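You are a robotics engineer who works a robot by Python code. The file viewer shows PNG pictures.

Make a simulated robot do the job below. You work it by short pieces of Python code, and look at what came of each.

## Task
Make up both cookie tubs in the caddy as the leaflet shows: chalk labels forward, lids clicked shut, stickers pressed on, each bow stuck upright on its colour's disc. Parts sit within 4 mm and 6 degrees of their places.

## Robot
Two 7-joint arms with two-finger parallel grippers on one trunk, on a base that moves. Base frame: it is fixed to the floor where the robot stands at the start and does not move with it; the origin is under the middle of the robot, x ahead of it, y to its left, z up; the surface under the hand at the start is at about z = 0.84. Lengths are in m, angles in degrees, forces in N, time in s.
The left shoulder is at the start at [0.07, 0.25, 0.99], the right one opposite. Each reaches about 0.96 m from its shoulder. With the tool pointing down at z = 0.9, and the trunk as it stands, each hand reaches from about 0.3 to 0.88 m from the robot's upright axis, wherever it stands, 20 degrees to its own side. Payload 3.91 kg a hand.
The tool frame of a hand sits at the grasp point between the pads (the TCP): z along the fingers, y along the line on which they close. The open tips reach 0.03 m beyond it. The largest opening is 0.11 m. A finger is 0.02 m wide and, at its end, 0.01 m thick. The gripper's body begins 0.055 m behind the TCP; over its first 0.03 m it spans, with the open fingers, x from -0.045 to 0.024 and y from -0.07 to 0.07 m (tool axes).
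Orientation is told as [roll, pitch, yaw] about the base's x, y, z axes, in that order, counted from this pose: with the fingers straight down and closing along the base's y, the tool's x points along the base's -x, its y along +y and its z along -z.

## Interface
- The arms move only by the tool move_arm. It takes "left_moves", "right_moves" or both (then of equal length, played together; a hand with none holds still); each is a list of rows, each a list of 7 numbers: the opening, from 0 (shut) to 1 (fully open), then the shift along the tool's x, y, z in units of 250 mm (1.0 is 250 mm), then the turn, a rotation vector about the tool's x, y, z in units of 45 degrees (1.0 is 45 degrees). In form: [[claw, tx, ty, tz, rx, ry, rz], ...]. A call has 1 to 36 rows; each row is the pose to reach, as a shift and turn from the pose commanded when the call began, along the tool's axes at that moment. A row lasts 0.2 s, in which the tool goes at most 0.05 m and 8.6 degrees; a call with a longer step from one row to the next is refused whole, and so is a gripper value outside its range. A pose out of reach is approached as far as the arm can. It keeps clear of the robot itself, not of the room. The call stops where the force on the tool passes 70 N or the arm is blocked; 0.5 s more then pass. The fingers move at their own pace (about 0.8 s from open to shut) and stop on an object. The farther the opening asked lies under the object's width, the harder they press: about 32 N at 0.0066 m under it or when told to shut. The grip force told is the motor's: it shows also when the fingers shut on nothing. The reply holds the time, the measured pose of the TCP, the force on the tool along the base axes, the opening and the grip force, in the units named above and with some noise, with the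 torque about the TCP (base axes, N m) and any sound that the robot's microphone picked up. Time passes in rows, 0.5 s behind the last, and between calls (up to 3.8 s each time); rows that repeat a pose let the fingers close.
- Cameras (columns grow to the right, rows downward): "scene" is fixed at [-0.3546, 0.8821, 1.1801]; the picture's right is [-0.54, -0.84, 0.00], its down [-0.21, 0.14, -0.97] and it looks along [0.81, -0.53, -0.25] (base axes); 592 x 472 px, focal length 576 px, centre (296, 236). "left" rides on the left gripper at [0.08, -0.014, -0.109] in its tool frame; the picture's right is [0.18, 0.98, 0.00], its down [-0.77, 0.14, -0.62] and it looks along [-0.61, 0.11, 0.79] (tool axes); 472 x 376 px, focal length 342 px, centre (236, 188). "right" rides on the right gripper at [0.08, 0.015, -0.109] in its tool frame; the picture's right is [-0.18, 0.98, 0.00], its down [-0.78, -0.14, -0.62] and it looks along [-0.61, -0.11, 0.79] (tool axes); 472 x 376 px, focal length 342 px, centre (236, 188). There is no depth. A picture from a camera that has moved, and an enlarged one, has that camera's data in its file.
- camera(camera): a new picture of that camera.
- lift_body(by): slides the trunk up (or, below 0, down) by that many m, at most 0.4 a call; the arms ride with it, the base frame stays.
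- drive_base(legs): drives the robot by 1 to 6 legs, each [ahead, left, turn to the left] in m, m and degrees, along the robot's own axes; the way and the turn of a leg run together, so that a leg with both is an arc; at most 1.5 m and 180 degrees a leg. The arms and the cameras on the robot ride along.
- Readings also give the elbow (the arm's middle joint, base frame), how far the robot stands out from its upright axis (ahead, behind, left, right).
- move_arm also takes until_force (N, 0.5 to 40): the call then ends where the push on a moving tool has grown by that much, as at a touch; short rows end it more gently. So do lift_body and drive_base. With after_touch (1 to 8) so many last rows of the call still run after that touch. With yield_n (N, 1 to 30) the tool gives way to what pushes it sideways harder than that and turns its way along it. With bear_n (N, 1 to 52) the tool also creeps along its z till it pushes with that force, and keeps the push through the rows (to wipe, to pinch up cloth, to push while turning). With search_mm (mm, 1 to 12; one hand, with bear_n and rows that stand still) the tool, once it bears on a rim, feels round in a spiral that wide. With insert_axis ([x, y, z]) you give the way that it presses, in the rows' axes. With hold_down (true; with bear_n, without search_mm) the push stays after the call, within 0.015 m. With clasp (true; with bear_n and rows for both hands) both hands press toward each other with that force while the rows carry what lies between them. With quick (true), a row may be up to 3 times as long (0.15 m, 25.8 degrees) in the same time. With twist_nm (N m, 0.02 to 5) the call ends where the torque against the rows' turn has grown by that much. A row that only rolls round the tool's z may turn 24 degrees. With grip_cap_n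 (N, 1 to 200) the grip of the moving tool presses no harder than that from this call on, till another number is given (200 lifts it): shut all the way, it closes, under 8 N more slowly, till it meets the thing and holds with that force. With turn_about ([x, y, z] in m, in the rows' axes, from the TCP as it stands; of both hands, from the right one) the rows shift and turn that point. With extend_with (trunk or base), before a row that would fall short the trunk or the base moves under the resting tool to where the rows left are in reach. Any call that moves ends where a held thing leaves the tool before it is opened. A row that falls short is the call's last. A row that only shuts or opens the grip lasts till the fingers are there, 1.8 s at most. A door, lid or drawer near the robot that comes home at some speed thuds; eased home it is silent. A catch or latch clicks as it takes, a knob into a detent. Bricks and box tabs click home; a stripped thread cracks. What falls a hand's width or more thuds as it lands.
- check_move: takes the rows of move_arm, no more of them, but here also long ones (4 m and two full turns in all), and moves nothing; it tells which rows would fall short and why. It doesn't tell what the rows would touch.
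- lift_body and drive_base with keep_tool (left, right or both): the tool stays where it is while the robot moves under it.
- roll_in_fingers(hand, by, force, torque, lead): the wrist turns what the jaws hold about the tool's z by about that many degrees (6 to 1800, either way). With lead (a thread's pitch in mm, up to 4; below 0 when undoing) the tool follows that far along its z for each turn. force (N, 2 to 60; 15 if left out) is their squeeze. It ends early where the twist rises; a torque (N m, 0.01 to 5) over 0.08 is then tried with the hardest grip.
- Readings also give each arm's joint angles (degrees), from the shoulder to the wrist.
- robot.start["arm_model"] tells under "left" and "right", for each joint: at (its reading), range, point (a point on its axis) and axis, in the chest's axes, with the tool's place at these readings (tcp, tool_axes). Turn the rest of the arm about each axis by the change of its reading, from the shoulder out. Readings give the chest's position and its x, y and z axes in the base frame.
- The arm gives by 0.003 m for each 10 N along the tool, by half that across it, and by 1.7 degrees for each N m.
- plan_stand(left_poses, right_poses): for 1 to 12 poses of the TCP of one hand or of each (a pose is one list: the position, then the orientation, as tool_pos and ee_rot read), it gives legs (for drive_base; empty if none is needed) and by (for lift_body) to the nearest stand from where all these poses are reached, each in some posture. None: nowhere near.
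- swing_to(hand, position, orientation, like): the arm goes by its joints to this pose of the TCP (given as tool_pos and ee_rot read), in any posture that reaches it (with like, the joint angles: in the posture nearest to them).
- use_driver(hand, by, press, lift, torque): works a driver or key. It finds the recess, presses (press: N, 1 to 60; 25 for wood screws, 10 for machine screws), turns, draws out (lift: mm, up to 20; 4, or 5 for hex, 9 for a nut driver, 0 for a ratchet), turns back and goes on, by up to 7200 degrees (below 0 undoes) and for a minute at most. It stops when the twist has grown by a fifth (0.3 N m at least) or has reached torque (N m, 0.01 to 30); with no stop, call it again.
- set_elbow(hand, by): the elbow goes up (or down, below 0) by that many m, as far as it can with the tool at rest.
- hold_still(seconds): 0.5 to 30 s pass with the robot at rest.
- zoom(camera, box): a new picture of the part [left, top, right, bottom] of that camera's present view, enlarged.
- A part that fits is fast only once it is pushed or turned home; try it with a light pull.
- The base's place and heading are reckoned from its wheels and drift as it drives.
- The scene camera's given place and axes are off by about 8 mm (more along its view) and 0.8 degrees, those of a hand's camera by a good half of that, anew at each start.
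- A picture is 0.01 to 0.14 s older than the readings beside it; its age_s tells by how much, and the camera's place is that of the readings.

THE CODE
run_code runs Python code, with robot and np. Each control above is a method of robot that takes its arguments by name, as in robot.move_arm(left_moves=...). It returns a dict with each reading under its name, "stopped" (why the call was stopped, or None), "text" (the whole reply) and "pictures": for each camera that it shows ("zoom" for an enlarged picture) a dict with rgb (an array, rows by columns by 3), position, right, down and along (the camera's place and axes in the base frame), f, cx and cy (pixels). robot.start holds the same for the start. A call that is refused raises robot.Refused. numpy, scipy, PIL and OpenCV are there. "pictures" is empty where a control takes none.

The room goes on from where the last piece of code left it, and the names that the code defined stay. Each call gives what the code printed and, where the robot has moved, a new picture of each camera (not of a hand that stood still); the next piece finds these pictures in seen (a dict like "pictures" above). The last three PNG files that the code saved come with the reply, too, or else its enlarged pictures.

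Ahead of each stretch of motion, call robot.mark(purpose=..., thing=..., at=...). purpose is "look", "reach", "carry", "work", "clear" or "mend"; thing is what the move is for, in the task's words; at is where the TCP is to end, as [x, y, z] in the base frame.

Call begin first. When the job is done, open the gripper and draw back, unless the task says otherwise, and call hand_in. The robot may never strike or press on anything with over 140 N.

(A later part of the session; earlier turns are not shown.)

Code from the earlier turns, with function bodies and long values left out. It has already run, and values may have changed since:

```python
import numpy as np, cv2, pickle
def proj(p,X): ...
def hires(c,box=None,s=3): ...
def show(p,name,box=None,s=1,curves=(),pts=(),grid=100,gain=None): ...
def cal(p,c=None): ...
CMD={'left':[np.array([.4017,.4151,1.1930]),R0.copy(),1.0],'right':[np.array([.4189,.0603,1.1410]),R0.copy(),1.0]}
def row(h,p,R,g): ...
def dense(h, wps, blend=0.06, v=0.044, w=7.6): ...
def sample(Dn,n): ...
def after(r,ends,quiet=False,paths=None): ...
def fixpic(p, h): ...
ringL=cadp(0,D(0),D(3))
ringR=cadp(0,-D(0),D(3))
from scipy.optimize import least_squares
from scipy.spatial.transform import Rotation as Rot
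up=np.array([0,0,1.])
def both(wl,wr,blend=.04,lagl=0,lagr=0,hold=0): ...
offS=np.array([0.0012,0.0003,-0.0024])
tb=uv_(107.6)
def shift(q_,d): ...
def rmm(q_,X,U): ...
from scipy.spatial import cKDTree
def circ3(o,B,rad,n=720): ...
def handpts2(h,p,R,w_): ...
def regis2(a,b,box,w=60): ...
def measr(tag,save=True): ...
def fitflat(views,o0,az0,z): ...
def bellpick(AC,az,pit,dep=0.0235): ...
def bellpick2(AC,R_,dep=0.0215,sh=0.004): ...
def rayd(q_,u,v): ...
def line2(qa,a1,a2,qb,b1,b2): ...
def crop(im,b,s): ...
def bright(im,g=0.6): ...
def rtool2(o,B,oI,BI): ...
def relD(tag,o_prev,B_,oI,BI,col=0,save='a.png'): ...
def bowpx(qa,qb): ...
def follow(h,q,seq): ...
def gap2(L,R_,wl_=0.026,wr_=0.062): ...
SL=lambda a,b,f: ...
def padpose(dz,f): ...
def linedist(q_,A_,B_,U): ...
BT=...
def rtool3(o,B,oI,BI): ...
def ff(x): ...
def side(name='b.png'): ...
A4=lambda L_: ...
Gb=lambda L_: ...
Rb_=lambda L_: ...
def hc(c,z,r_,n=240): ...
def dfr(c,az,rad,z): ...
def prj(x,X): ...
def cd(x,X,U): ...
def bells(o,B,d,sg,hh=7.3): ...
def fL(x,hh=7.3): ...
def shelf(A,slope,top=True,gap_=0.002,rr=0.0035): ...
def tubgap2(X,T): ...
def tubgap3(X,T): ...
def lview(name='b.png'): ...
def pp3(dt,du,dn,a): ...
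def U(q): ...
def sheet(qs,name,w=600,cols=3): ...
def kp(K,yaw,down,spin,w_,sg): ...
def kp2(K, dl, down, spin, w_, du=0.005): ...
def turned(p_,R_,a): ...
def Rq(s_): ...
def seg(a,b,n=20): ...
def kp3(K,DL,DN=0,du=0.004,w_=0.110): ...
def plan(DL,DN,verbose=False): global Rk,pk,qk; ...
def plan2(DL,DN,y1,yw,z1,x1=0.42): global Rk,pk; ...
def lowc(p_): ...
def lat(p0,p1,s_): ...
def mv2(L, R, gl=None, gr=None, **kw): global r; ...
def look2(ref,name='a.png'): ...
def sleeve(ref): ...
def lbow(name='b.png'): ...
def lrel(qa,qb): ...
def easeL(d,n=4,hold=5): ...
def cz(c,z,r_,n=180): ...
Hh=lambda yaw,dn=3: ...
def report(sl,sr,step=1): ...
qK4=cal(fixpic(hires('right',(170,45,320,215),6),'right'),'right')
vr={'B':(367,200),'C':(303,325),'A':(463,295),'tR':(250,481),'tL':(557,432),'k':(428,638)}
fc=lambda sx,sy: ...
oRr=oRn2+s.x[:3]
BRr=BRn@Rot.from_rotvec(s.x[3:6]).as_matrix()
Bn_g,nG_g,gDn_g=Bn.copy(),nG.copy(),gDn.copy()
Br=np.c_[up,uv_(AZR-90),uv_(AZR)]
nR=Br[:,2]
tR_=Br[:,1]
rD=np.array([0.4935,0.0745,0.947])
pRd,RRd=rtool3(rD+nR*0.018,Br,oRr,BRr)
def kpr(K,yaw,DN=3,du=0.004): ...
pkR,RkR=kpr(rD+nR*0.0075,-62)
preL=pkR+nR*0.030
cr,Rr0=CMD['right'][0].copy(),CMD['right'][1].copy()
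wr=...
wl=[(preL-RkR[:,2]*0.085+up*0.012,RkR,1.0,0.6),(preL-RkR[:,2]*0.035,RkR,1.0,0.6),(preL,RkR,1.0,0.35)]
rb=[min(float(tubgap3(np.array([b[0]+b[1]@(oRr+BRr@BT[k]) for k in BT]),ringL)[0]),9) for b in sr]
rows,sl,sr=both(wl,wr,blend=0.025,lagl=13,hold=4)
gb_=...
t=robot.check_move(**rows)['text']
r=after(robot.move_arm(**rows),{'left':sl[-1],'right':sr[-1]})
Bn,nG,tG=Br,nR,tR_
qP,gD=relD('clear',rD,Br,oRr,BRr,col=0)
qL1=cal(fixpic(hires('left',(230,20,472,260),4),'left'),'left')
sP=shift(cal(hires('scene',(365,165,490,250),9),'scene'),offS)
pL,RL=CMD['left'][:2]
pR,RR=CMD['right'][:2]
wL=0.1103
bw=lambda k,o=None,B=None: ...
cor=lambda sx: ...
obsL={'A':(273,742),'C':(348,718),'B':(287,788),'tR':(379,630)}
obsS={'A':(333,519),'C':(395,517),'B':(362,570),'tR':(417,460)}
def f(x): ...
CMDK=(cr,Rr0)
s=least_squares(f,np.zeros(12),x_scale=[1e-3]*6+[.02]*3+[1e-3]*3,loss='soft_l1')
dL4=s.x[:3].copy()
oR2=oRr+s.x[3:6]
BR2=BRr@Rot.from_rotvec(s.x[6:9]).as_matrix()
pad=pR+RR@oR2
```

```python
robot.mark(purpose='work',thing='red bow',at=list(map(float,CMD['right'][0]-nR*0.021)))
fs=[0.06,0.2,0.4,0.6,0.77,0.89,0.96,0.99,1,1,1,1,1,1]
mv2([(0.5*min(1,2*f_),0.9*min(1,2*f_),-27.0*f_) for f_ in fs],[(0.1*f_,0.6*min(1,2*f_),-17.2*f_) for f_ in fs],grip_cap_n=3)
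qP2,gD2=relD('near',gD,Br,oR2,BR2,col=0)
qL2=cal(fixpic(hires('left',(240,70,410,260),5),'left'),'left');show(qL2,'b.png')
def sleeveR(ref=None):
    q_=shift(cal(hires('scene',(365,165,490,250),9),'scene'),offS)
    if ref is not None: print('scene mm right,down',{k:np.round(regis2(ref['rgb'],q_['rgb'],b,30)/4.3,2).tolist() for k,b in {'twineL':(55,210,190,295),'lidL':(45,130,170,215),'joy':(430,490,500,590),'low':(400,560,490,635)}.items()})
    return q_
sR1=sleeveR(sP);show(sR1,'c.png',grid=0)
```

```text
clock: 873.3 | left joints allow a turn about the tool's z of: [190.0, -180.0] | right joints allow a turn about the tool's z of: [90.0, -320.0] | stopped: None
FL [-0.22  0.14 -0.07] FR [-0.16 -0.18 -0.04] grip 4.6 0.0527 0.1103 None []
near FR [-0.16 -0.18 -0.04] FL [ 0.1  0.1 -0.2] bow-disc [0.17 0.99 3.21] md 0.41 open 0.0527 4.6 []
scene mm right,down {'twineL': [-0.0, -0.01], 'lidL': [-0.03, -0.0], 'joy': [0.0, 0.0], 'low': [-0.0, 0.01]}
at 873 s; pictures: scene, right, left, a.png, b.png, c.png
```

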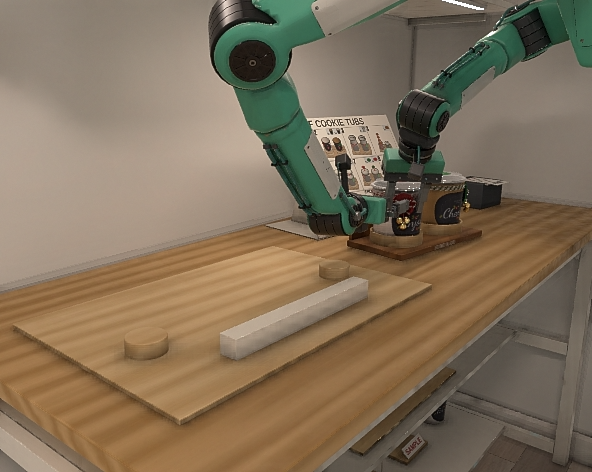

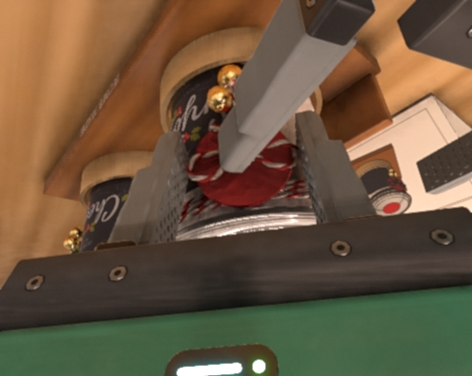

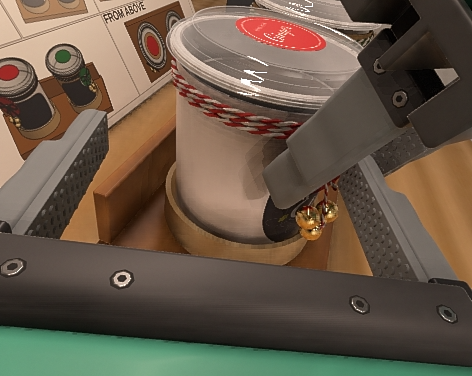

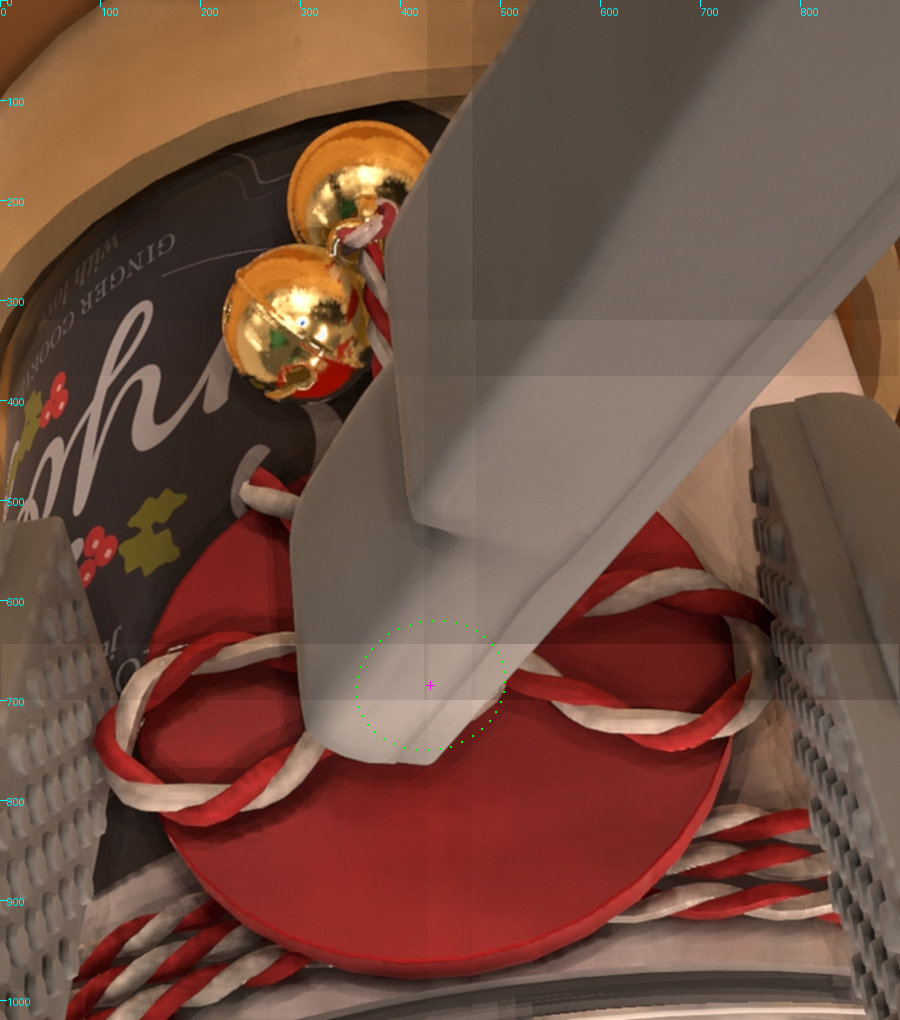

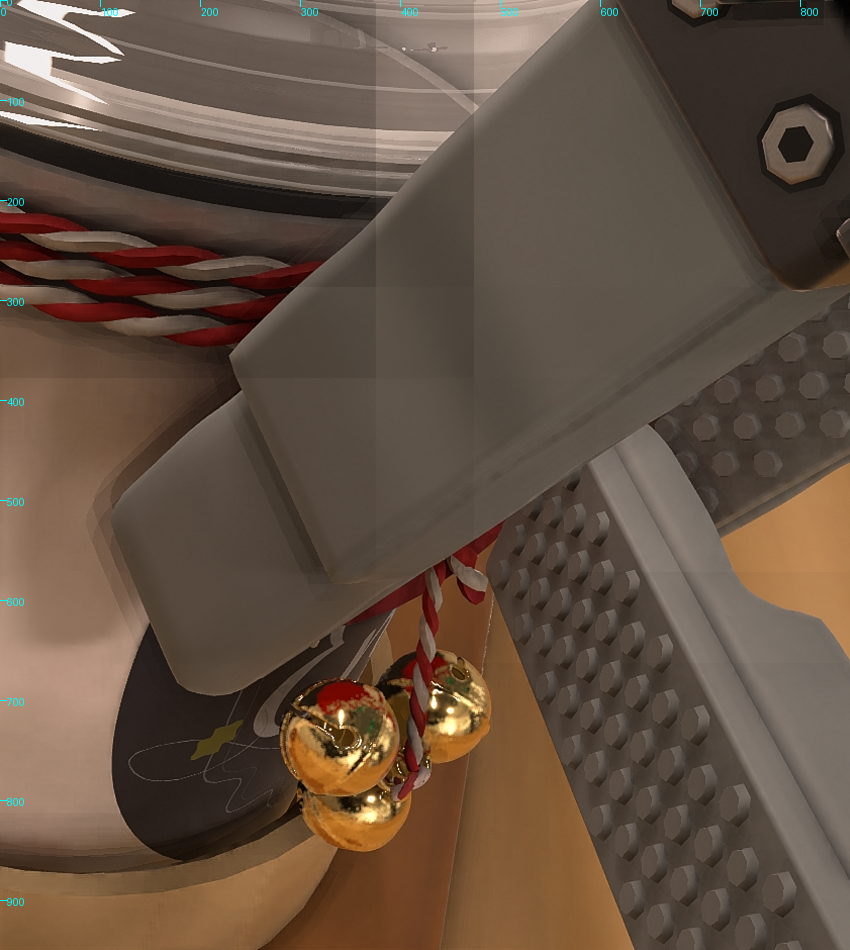

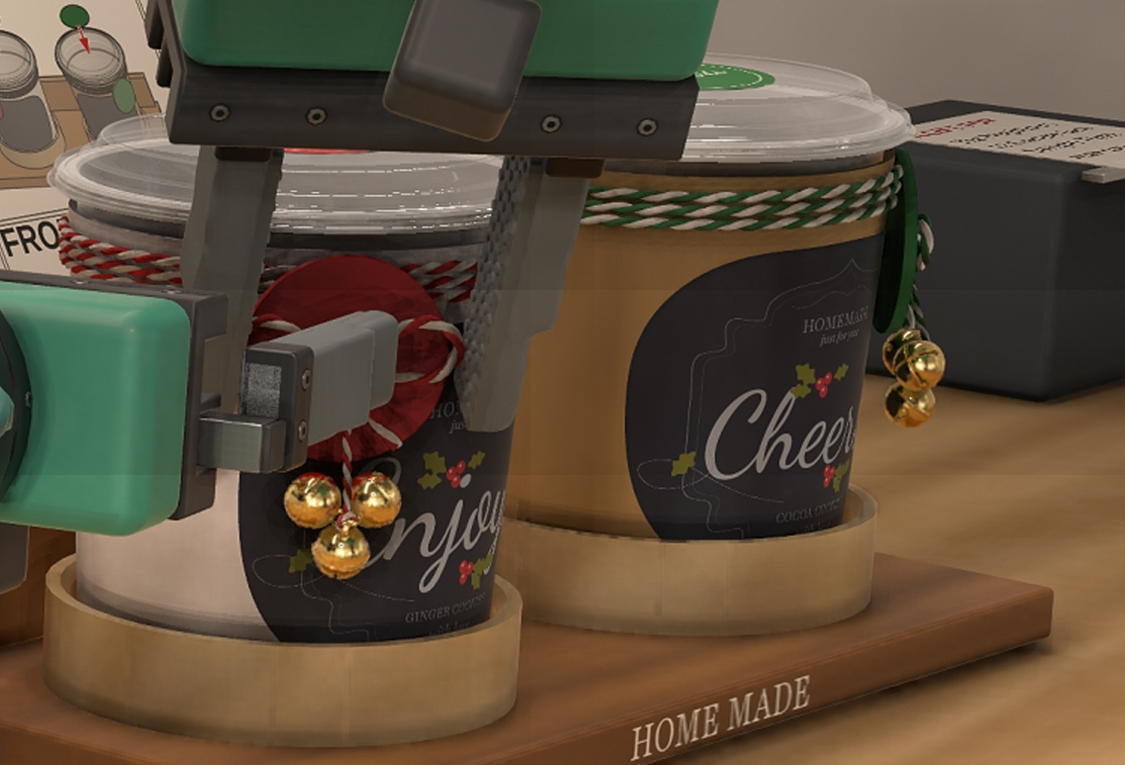

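```python
fs=[0.15,0.4,0.65,0.85,0.96,1,1,1,1,1,1,1]
mv2([(0.5*f_,-0.8*min(1,2*f_),-7.3*f_) for f_ in fs],[(0.5*f_,-0.8*min(1,2*f_),-4.8*f_) for f_ in fs],grip_cap_n=1.5)
def look3(ref,name='a.png'):
    q_=cal(fixpic(hires('right',(170,45,320,215),6),'right'),'right');show(q_,name)
    regs={'bells':(222,125,380,400),'loopL':(100,630,280,830),'discTop':(230,900,660,985),'twine':(660,800,820,920),'ringedge':(20,130,180,260),'finger':(290,690,490,775)}
    print({k:np.round(regis2(ref['rgb'],q_['rgb'],b,70),1).tolist() for k,b in regs.items()})
    return q_
qP3=look3(qP2)
sR2=sleeveR(sR1);show(sR2,'c.png',grid=0)
```

```text
clock: 875.8 | left joints allow a turn about the tool's z of: [190.0, -180.0] | right joints allow a turn about the tool's z of: [90.0, -320.0] | stopped: None
FL [1.06 0.22 3.65] FR [2.19 0.7  1.88] grip 3.5 0.0524 0.1103 None []
{'bells': [-0.3, -0.2], 'loopL': [-1.1, 1.8], 'discTop': [8.1, -15.8], 'twine': [6.2, -13.2], 'ringedge': [-2.9, -42.9], 'finger': [8.4, 5.0]}
scene mm right,down {'twineL': [-0.35, -1.56], 'lidL': [-0.02, -0.17], 'joy': [-0.31, -1.49], 'low': [-0.36, -1.3]}
at 876 s; pictures: scene, left, a.png, c.png
```

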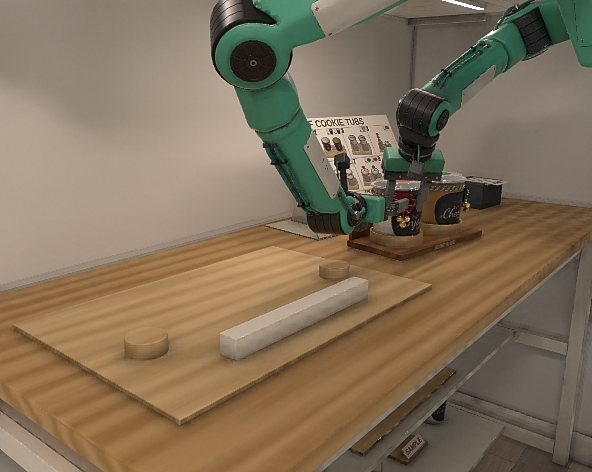

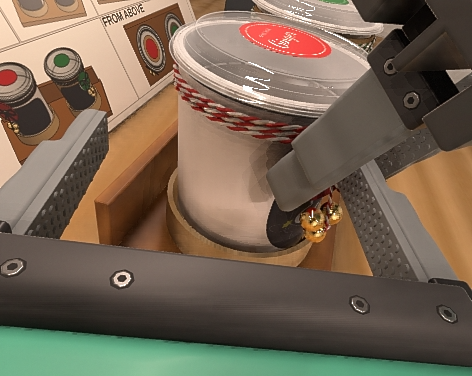

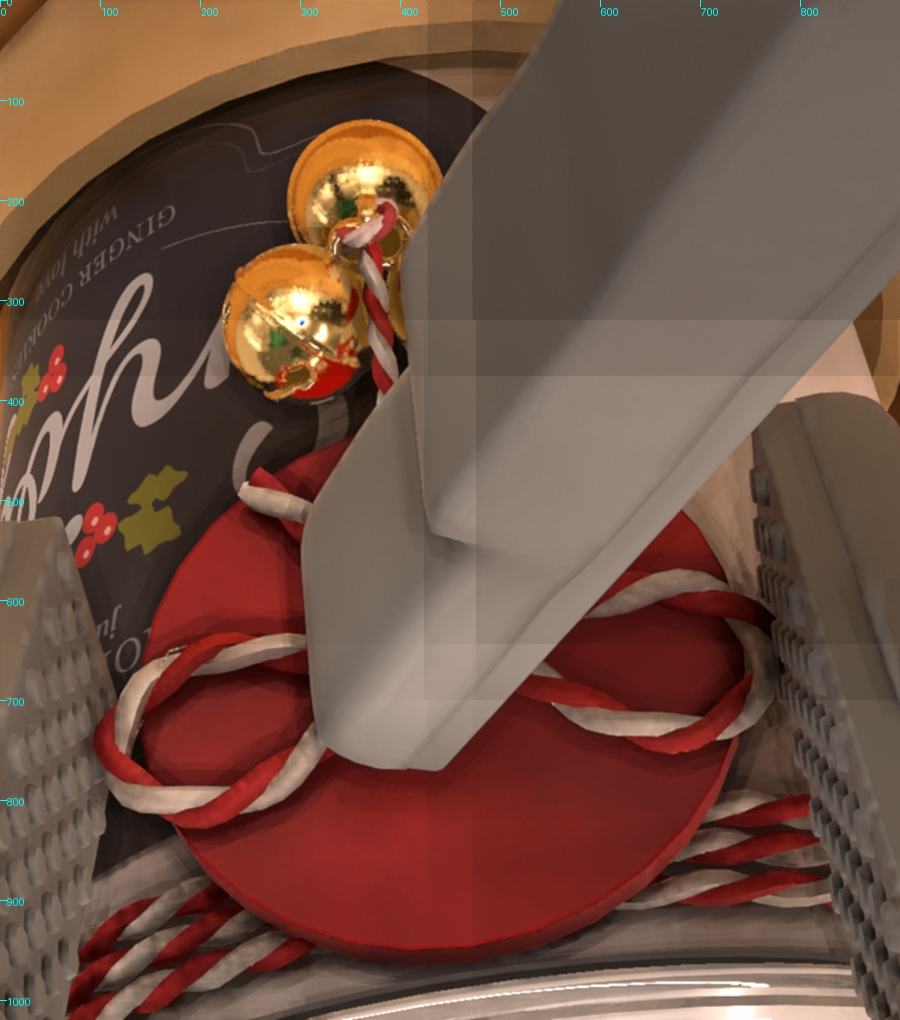

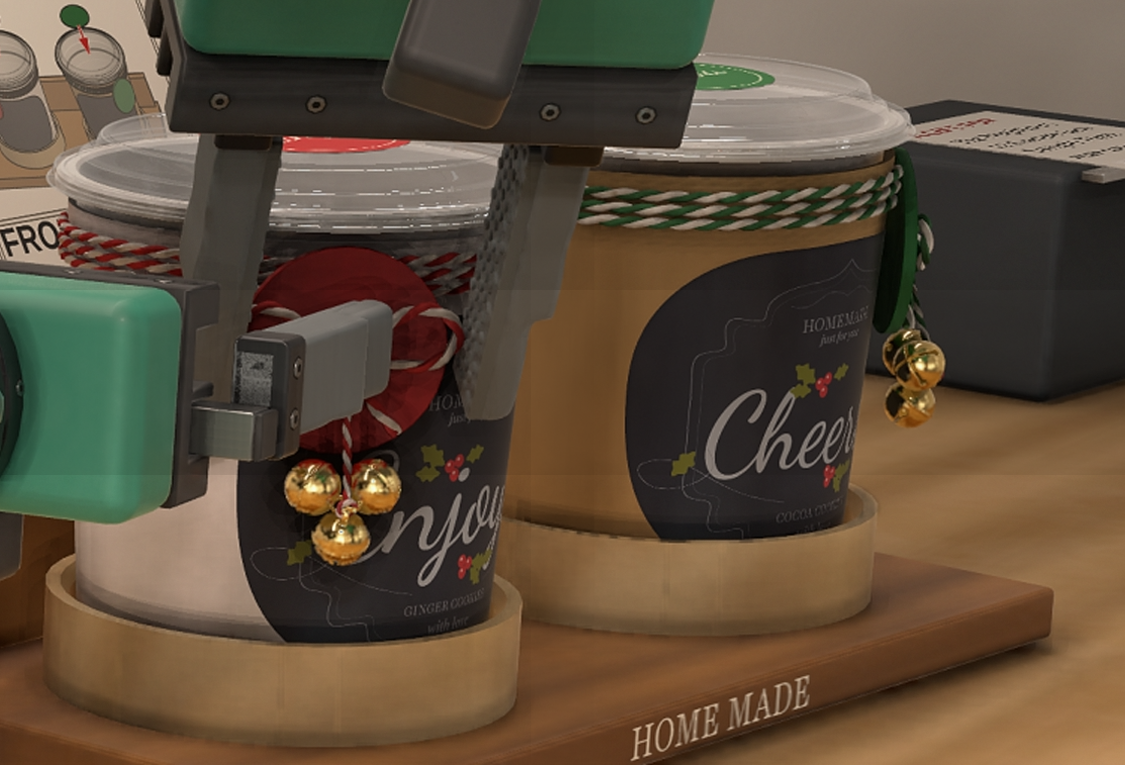

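```python
fs=[0.35,0.7,1,1,1,1,1,1]
mv2([(0.3*f_,0,0.3*f_) for f_ in fs],[(0.6*f_,0.2*f_,0.8*f_) for f_ in fs])
qP4=look3(qP3)
sR3=sleeveR(sR2)
cR,RRc=CMD['right'][0].copy(),CMD['right'][1].copy()
TLc=(gD2-nR*0.0585)[:2];print(TLc)
low=min((RRc@np.array([sx*0.0096,sy*0.0105,0.030]))[2] for sx in(1,-1) for sy in(1,-1));tipc=RRc[:,2]*0.030
ph=np.r_[TLc[0]-tipc[0],TLc[1]-tipc[1],0.9895-low];print(ph)
wr=[(cR-RRc[:,2]*0.022+nR*0.001,RRc,0.60,0.35),(cR-RRc[:,2]*0.030+up*0.036+nR*0.001,RRc,0.4,0.7),(ph+up*0.022+nR*0.010,RRc,0.0,0.8),(ph+up*0.004,RRc,0.0,0.3)]
g0=CMD['right'][2];CMD['right'][2]=0.60;Dr=dense('right',wr,0.015);srp=sample(Dr,int(np.ceil(Dr[0][-1]+1.7))+2);CMD['right'][2]=g0
for p_,R_,g_ in srp:
    X=handpts2('right',p_,R_,g_*0.11)
    print(np.round(p_,3),round(g_,2),round(float(gap2((CMD['left'][0]+dL4,CMD['left'][1]),(p_,R_),0.11,g_*0.11)),3),round(float(tubgap3(X,TLc)[0]),3),round(float(tubgap3(X,ringR)[0]),3))
```

```text
clock: 877.5 | left joints allow a turn about the tool's z of: [190.0, -180.0] | right joints allow a turn about the tool's z of: [90.0, -320.0] | stopped: None
FL [ 1.63 -1.43  3.21] FR [0.48 2.22 0.16] grip 3.4 0.0524 0.1103 None []
{'bells': [-0.9, -0.8], 'loopL': [-0.7, 2.1], 'discTop': [-0.2, 2.9], 'twine': [0.8, 1.6], 'ringedge': [-0.8, -3.9], 'finger': [0.5, 0.9]}
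scene mm right,down {'twineL': [0.33, -0.46], 'lidL': [0.42, -0.38], 'joy': [0.41, -0.51], 'low': [0.45, -0.41]}
[0.545  0.0418]
[0.5332 0.0477 1.021 ]
[0.481 0.08  0.971] 0.6 0.018 0.008 0.111
[0.478 0.082 0.979] 0.6 0.018 0.008 0.114
[0.474 0.084 0.991] 0.58 0.018 0.008 0.114
[0.472 0.085 1.013] 0.48 0.023 0.007 0.118
[0.479 0.08  1.032] 0.34 0.039 0.015 0.116
[0.5   0.068 1.037] 0.18 0.047 0.015 0.102
[0.521 0.055 1.041] 0.02 0.063 0.02 0.091
[0.529 0.051 1.035] 0.0 0.064 0.013 0.085
[0.532 0.049 1.028] 0.0 0.063 0.007 0.081
[0.533 0.048 1.025] 0.0 0.063 0.003 0.079
at 878 s; pictures: scene, a.png
```

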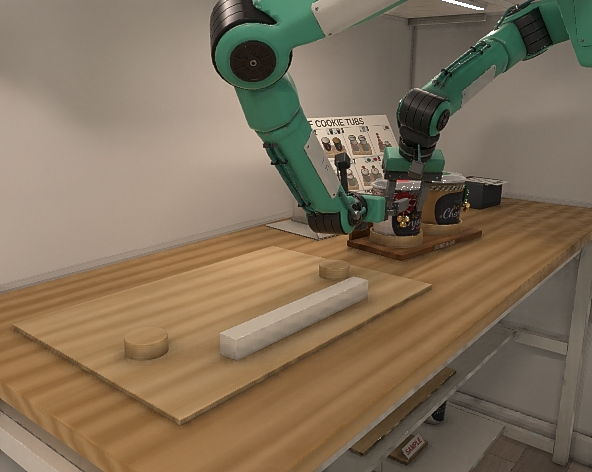

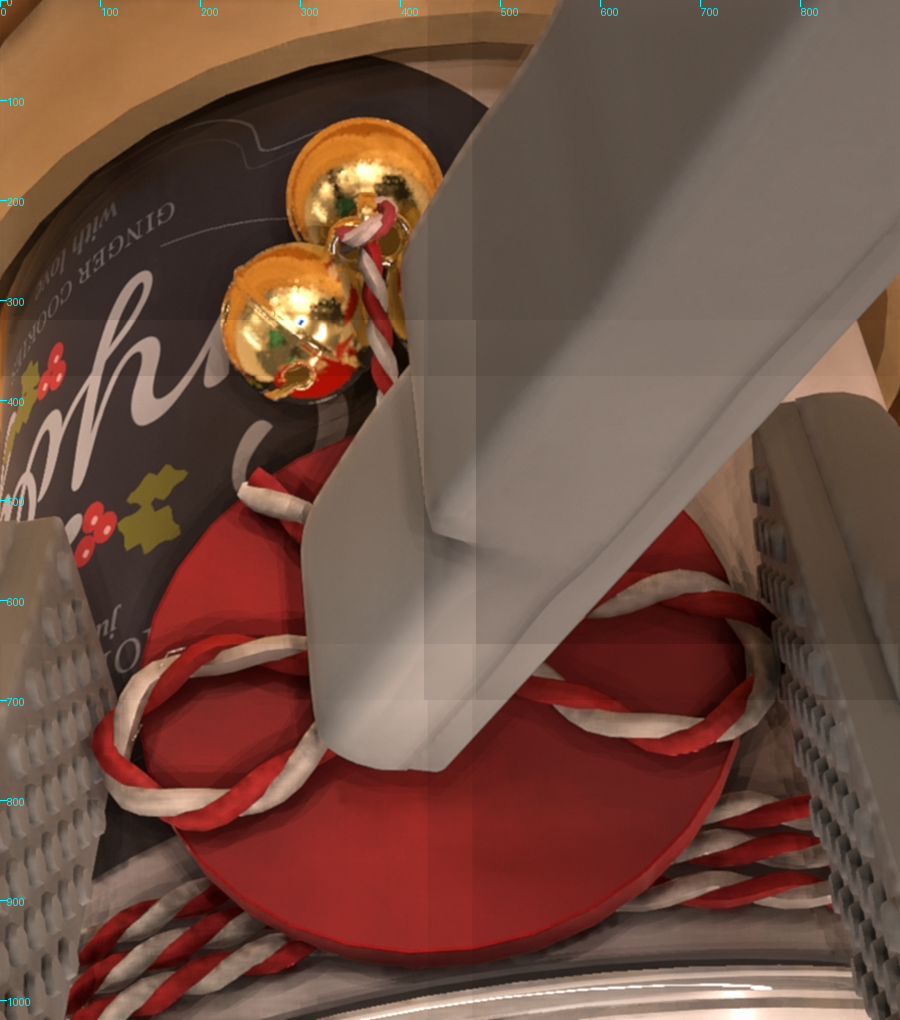

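```python
cL=CMD['left'][0].copy();RL=CMD['left'][1].copy()
c1=cR+tR_*0.0003
sr=[(c1,RRc,0.51),(c1,RRc,0.56),(c1,RRc,0.60),(c1,RRc,0.60)]+srp+[srp[-1]]*3
sl=[(cL,RL,1.0) for i in range(len(sr))]
rows=dict(left_moves=[row('left',*x) for x in sl],right_moves=[row('right',*x) for x in sr]);t=robot.check_move(**rows)['text'];assert 'every row' in t,t
robot.mark(purpose='reach',thing='ginger tub lid, to hold the tub down',at=list(map(float,ph)))
r=after(robot.move_arm(**rows),{'left':sl[-1],'right':sr[-1]},quiet=True);CMD['left'][0]=cL.copy();CMD['right']=[sr[-1][0].copy(),RRc,0.0]
print(np.round(Bn.T@np.array(r['left_mean force']),2),r['right_mean force'],r['right_opening'],[l for l in r['text'].split('\n') if not l.startswith(('left','right','chest','trunk','robot','stands','clock'))])
qLa=lbow()
sR4=sleeveR(sR3);show(sR4,'c.png',grid=0)
q_=cal(fixpic(hires('right',(110,0,380,240),3.5),'right'),'right');show(q_,'a.png')
```

```text
clock: 881.6 | left joints allow a turn about the tool's z of: [190.0, -180.0] | right joints allow a turn about the tool's z of: [100.0, -310.0] | stopped: None
[1.13 0.15 3.14] [0.02, -0.12, -0.32] 0.0371 []
scene mm right,down {'twineL': [-0.31, -0.04], 'lidL': [-0.26, 0.02], 'joy': [-0.48, -0.1], 'low': [-0.49, -0.05]}
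at 884 s; pictures: scene, right, b.png, c.png, a.png
```

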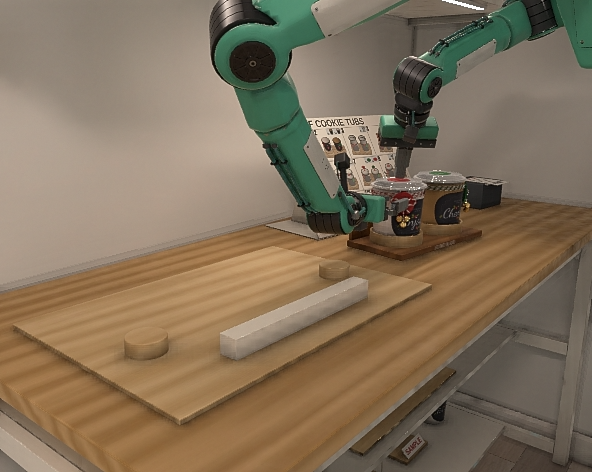

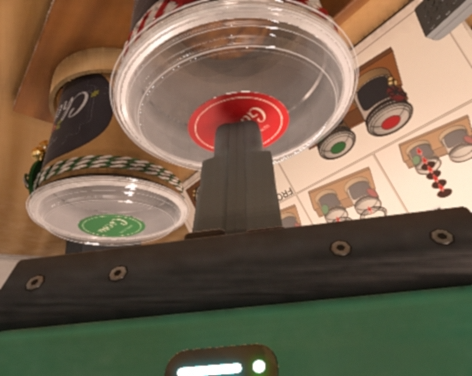

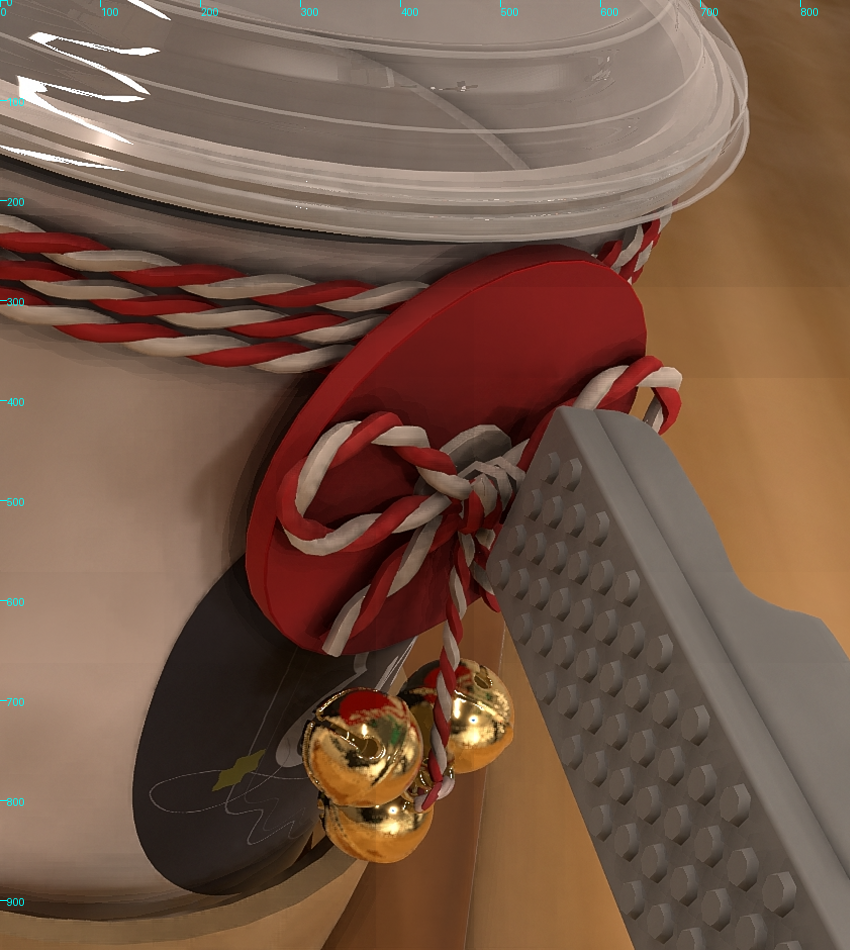

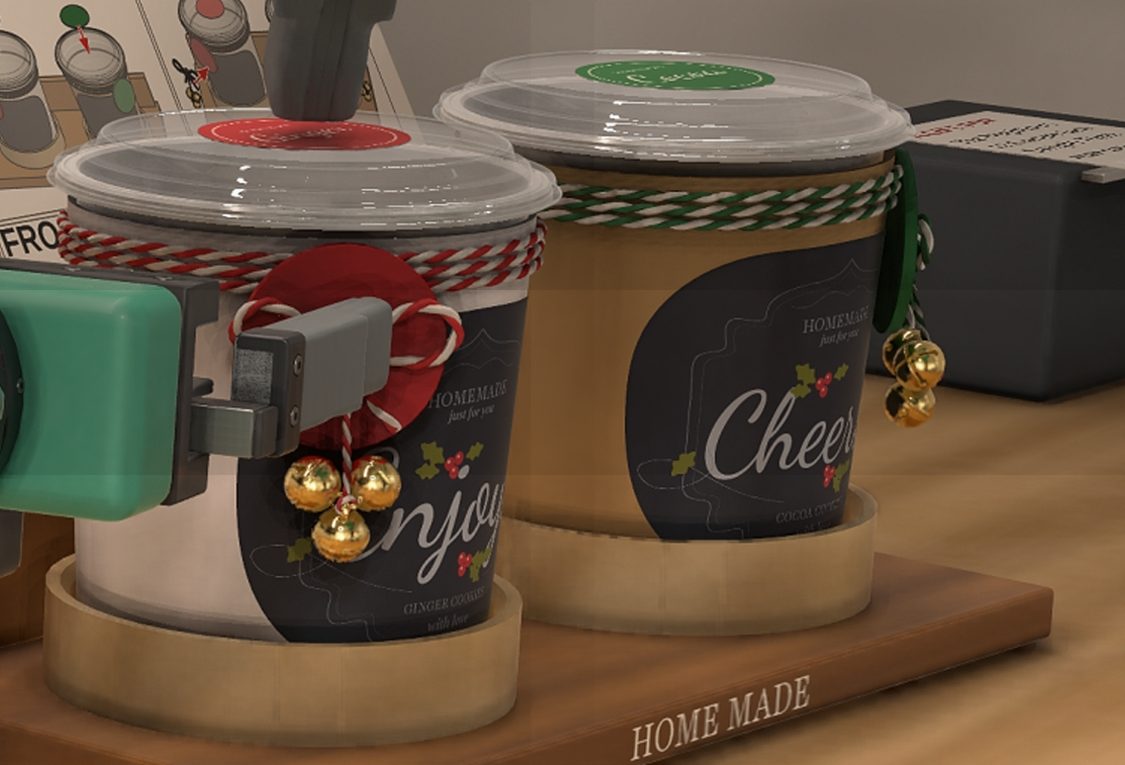

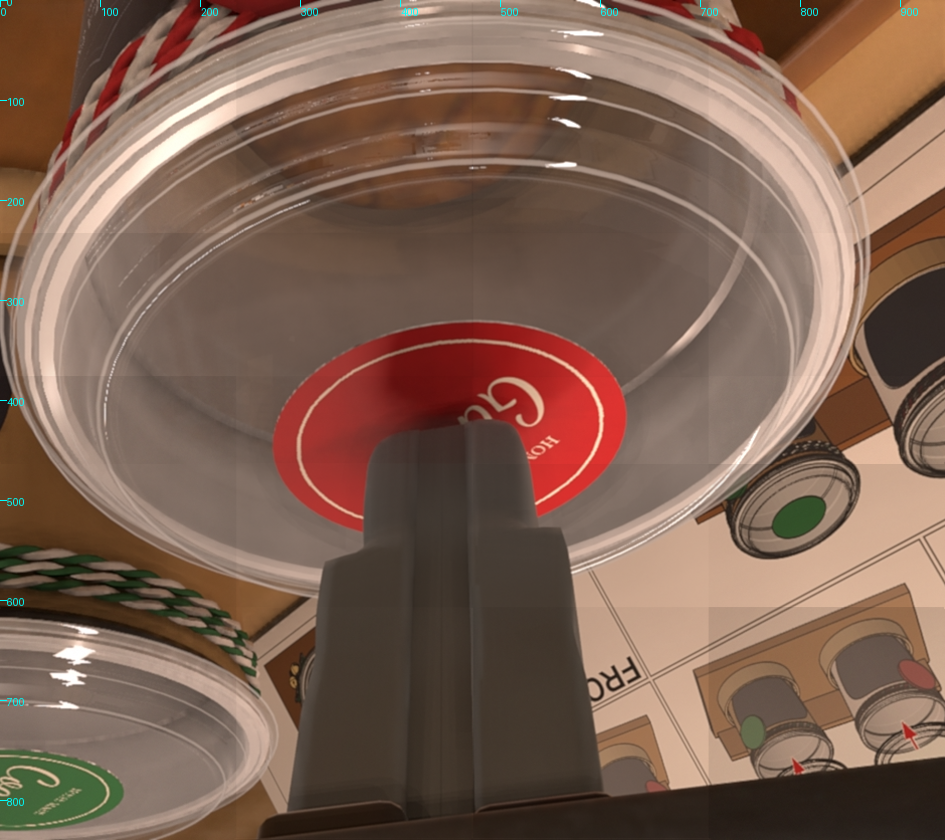

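```python
robot.mark(purpose='work',thing='red bow pressed on, ginger tub held down',at=list(map(float,CMD['left'][0]-nR*0.009)))
zr=[1.5,3.0,4.6,7,10,13,15.5,17.5,18.5,19,19,19];nr=[0,0,0,0.4,1.1,1.9,2.6,3.2,3.7,4,4,4]
fl=[0,0,0,0,0.03,0.12,0.3,0.52,0.74,0.9,0.98,1]
L=[(-0.9*f_,-0.9*f_,-8.5*f_) for f_ in fl];R=[(-z,0,n_) for z,n_ in zip(zr,nr)]
L+=[L[-1]]*14;R+=[R[-1]]*14
mv2(L,R,grip_cap_n=28)
qLb=lbow()
def lrelR(qa,qb):
    regs={'loop':(275,410,430,560),'bells':(300,685,430,865),'discTop':(470,240,650,350),'discLow':(240,540,330,660),'twine':(20,220,300,370),'label':(130,700,290,860)}
    print({k:np.round(regis2(qa['rgb'],qb['rgb'],b,60),1).tolist() for k,b in regs.items()})
lrelR(qLa,qLb)
sR5=sleeveR(sR4)
```

```text
clock: 889.0 | left joints allow a turn about the tool's z of: [190.0, -180.0] | right joints allow a turn about the tool's z of: [100.0, -320.0] | stopped: None
FL [ 3.73  5.22 17.29] FR [34.73 -5.88 -9.38] grip 5.2 0.0 0.1103 None []
{'loop': [7.0, 7.8], 'bells': [1.5, 0.9], 'discTop': [-3.7, 8.0], 'discLow': [3.9, 7.2], 'twine': [2.8, 10.6], 'label': [-2.3, 0.5]}
scene mm right,down {'twineL': [0.25, 1.32], 'lidL': [-0.17, 1.13], 'joy': [0.47, 0.91], 'low': [0.69, 0.68]}
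at 889 s; pictures: scene, right, left, b.png
```

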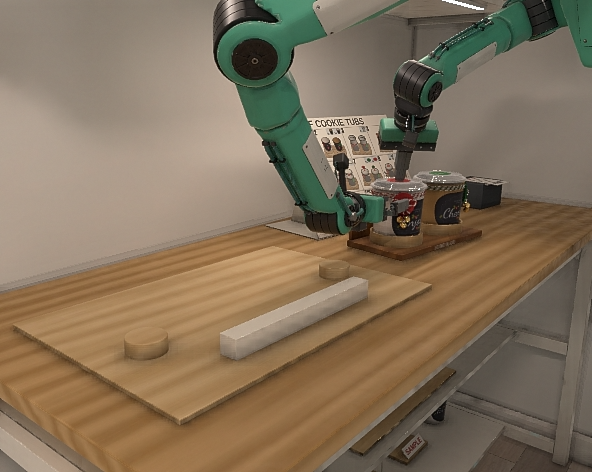

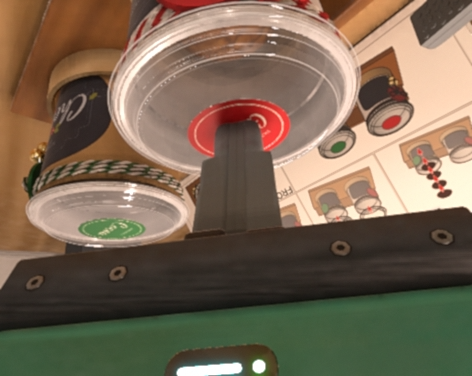

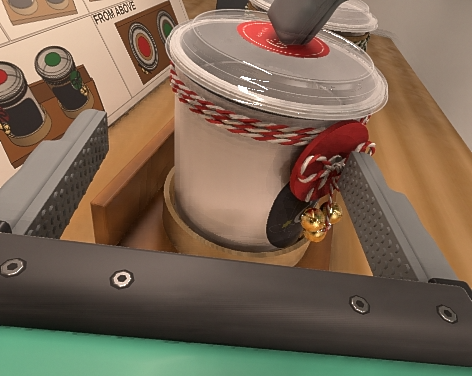

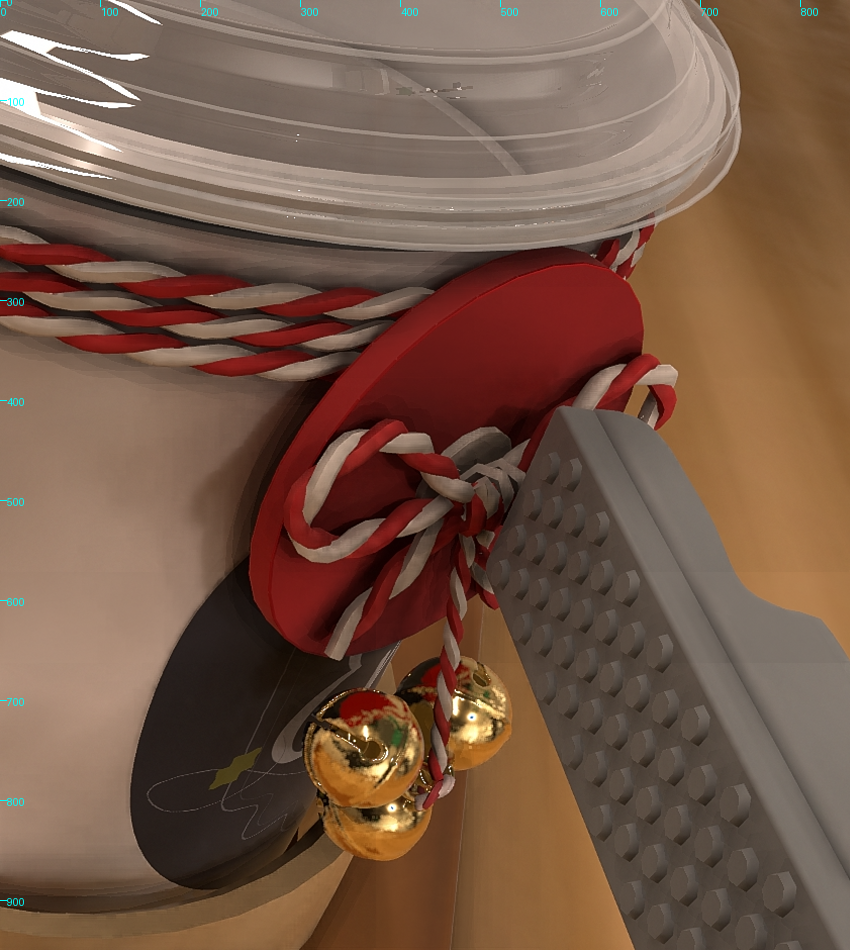

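```python
robot.mark(purpose='clear',thing='red bow',at=list(map(float,CMD['left'][0]+nR*0.02)))
def ease2(dl,dr,n=4,hold=5):
    fs=[(i+1)/n for i in range(n)]+[1]*hold
    mv2([tuple(np.array(dl)*f_) for f_ in fs],[tuple(np.array(dr)*f_) for f_ in fs])
    return Bn.T@np.array(r['left_mean force']),Bn.T@np.array(r['right_mean force'])
F,FR=ease2((0.7,1.1,5.0),(0.8,-0.9,-1.9))
qLc_=lbow();lrelR(qLb,qLc_)
```

```text
clock: 890.9 | left joints allow a turn about the tool's z of: [190.0, -180.0] | right joints allow a turn about the tool's z of: [100.0, -310.0] | stopped: None
FL [-1.25 -0.09  8.22] FR [30.06 -1.97 -6.21] grip 4.8 0.0 0.1103 None []
{'loop': [-4.1, -1.8], 'bells': [0.2, -1.4], 'discTop': [2.3, -1.5], 'discLow': [-2.3, -1.8], 'twine': [-4.2, -1.8], 'label': [3.0, -2.1]}
at 891 s; pictures: scene, left, b.png
```

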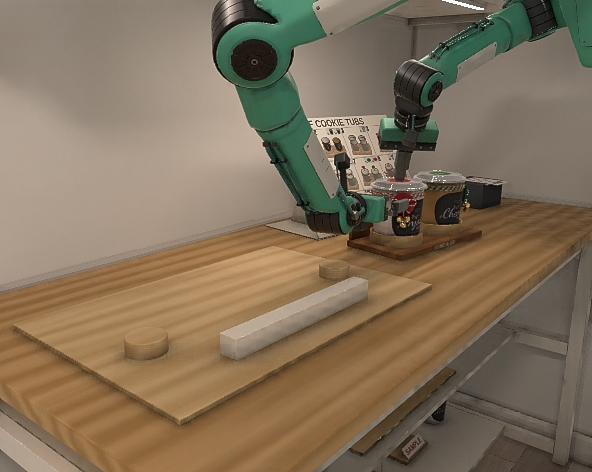

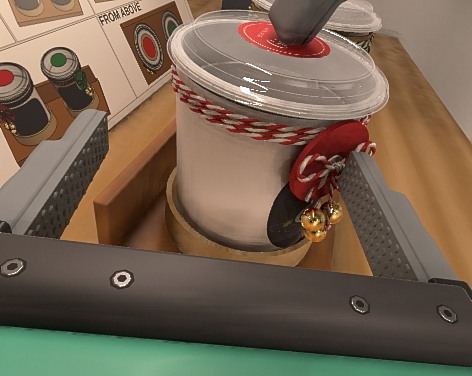

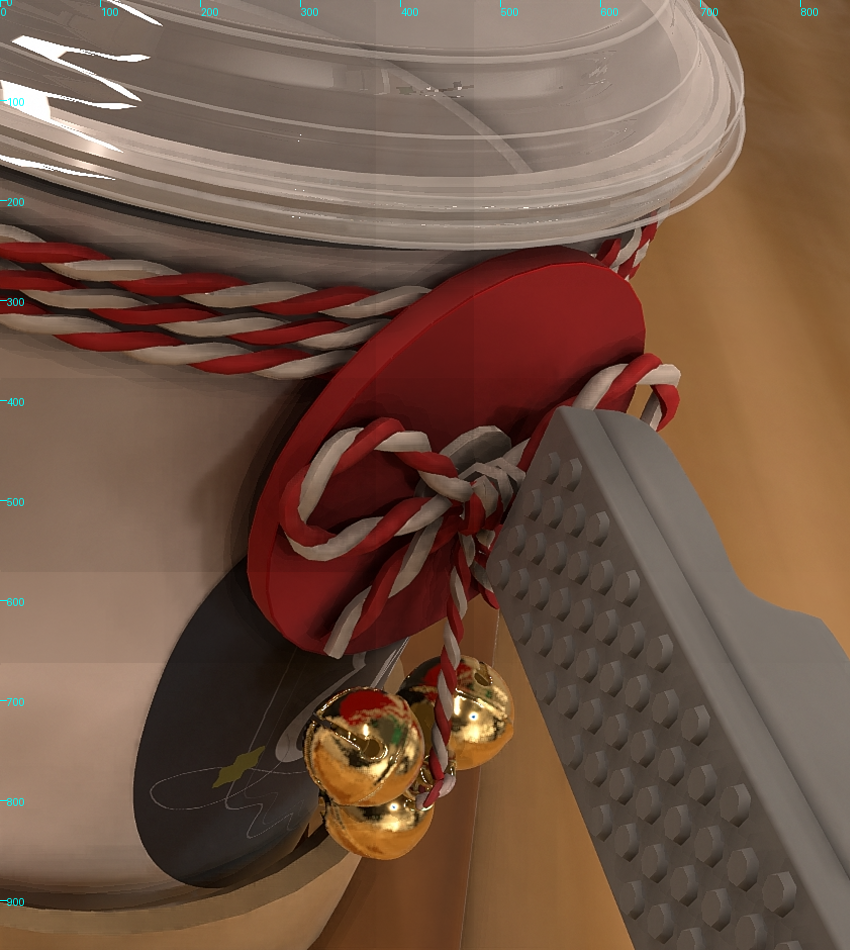

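```python
F,FR=ease2((-0.3,-0.1,3.0),(-0.3,-0.3,-1.0),n=3)
F,FR=ease2((np.clip(F[0]/3.5,-0.6,0.6),np.clip(F[1]/3.5,-0.6,0.6),np.clip((F[2]-1.2)/1.5,0.3,2.0)),(0,0,0),n=3,hold=6)
qLd=lbow();lrelR(qLc_,qLd)
sR6=sleeveR(sR5)
```

```text
clock: 892.6 | left joints allow a turn about the tool's z of: [190.0, -180.0] | right joints allow a turn about the tool's z of: [100.0, -310.0] | stopped: None
FL [-1.11  1.01  2.47] FR [32.78 -2.25 -2.33] grip 5.4 0.0 0.1103 None []
clock: 894.5 | left joints allow a turn about the tool's z of: [190.0, -180.0] | right joints allow a turn about the tool's z of: [100.0, -310.0] | stopped: None
FL [0.05 0.41 1.81] FR [32.67 -1.58 -2.05] grip 5.1 0.0 0.1103 None []
{'loop': [-5.9, -0.9], 'bells': [-5.1, 0.0], 'discTop': [-2.7, -1.0], 'discLow': [-5.4, -1.0], 'twine': [-4.1, -2.1], 'label': [-3.9, 0.1]}
scene mm right,down {'twineL': [-0.35, 0.07], 'lidL': [-0.39, -0.0], 'joy': [-0.39, 0.09], 'low': [-0.35, 0.09]}
at 895 s; pictures: scene, b.png
```

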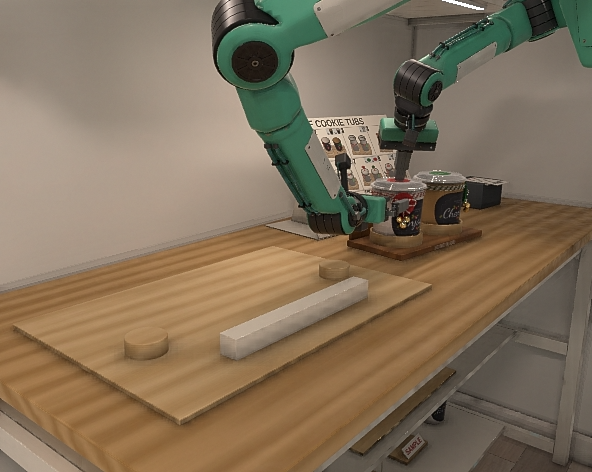

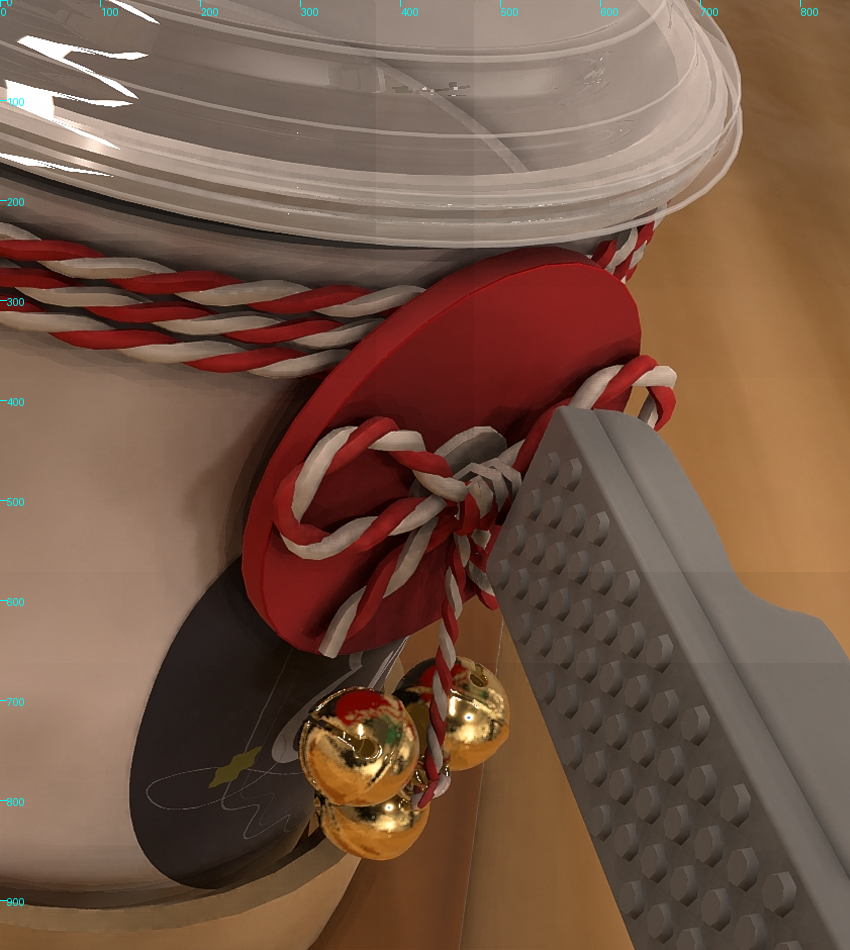

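```python
L=[(-0.03*i,0.05*min(i,5),n_) for i,n_ in enumerate([0.25,0.5,0.75,1.0,1.25,1.5,1.8,2.1,2.45,2.9,3.5,4.2,4.9,5.4])];L+=[L[-1]]*4
mv2(L,[(0,0,0)]*len(L))
qLe=lbow();lrelR(qLd,qLe)
sR7=sleeveR(sR6);show(sR7,'c.png',grid=0)
```

```text
clock: 899.0 | left joints allow a turn about the tool's z of: [190.0, -180.0] | right joints allow a turn about the tool's z of: [100.0, -310.0] | stopped: None
FL [-0.23  0.28 -0.04] FR [32.75 -0.73 -1.02] grip 5.0 0.0 0.1103 None []
{'loop': [-12.2, -17.1], 'bells': [-13.9, -20.0], 'discTop': [-11.9, -10.6], 'discLow': [-11.4, -18.8], 'twine': [-5.4, -17.3], 'label': [-9.8, -20.6]}
scene mm right,down {'twineL': [0.2, 0.73], 'lidL': [-0.19, 0.05], 'joy': [-0.24, 1.12], 'low': [-0.23, 0.95]}
at 899 s; pictures: scene, left, b.png, c.png
```

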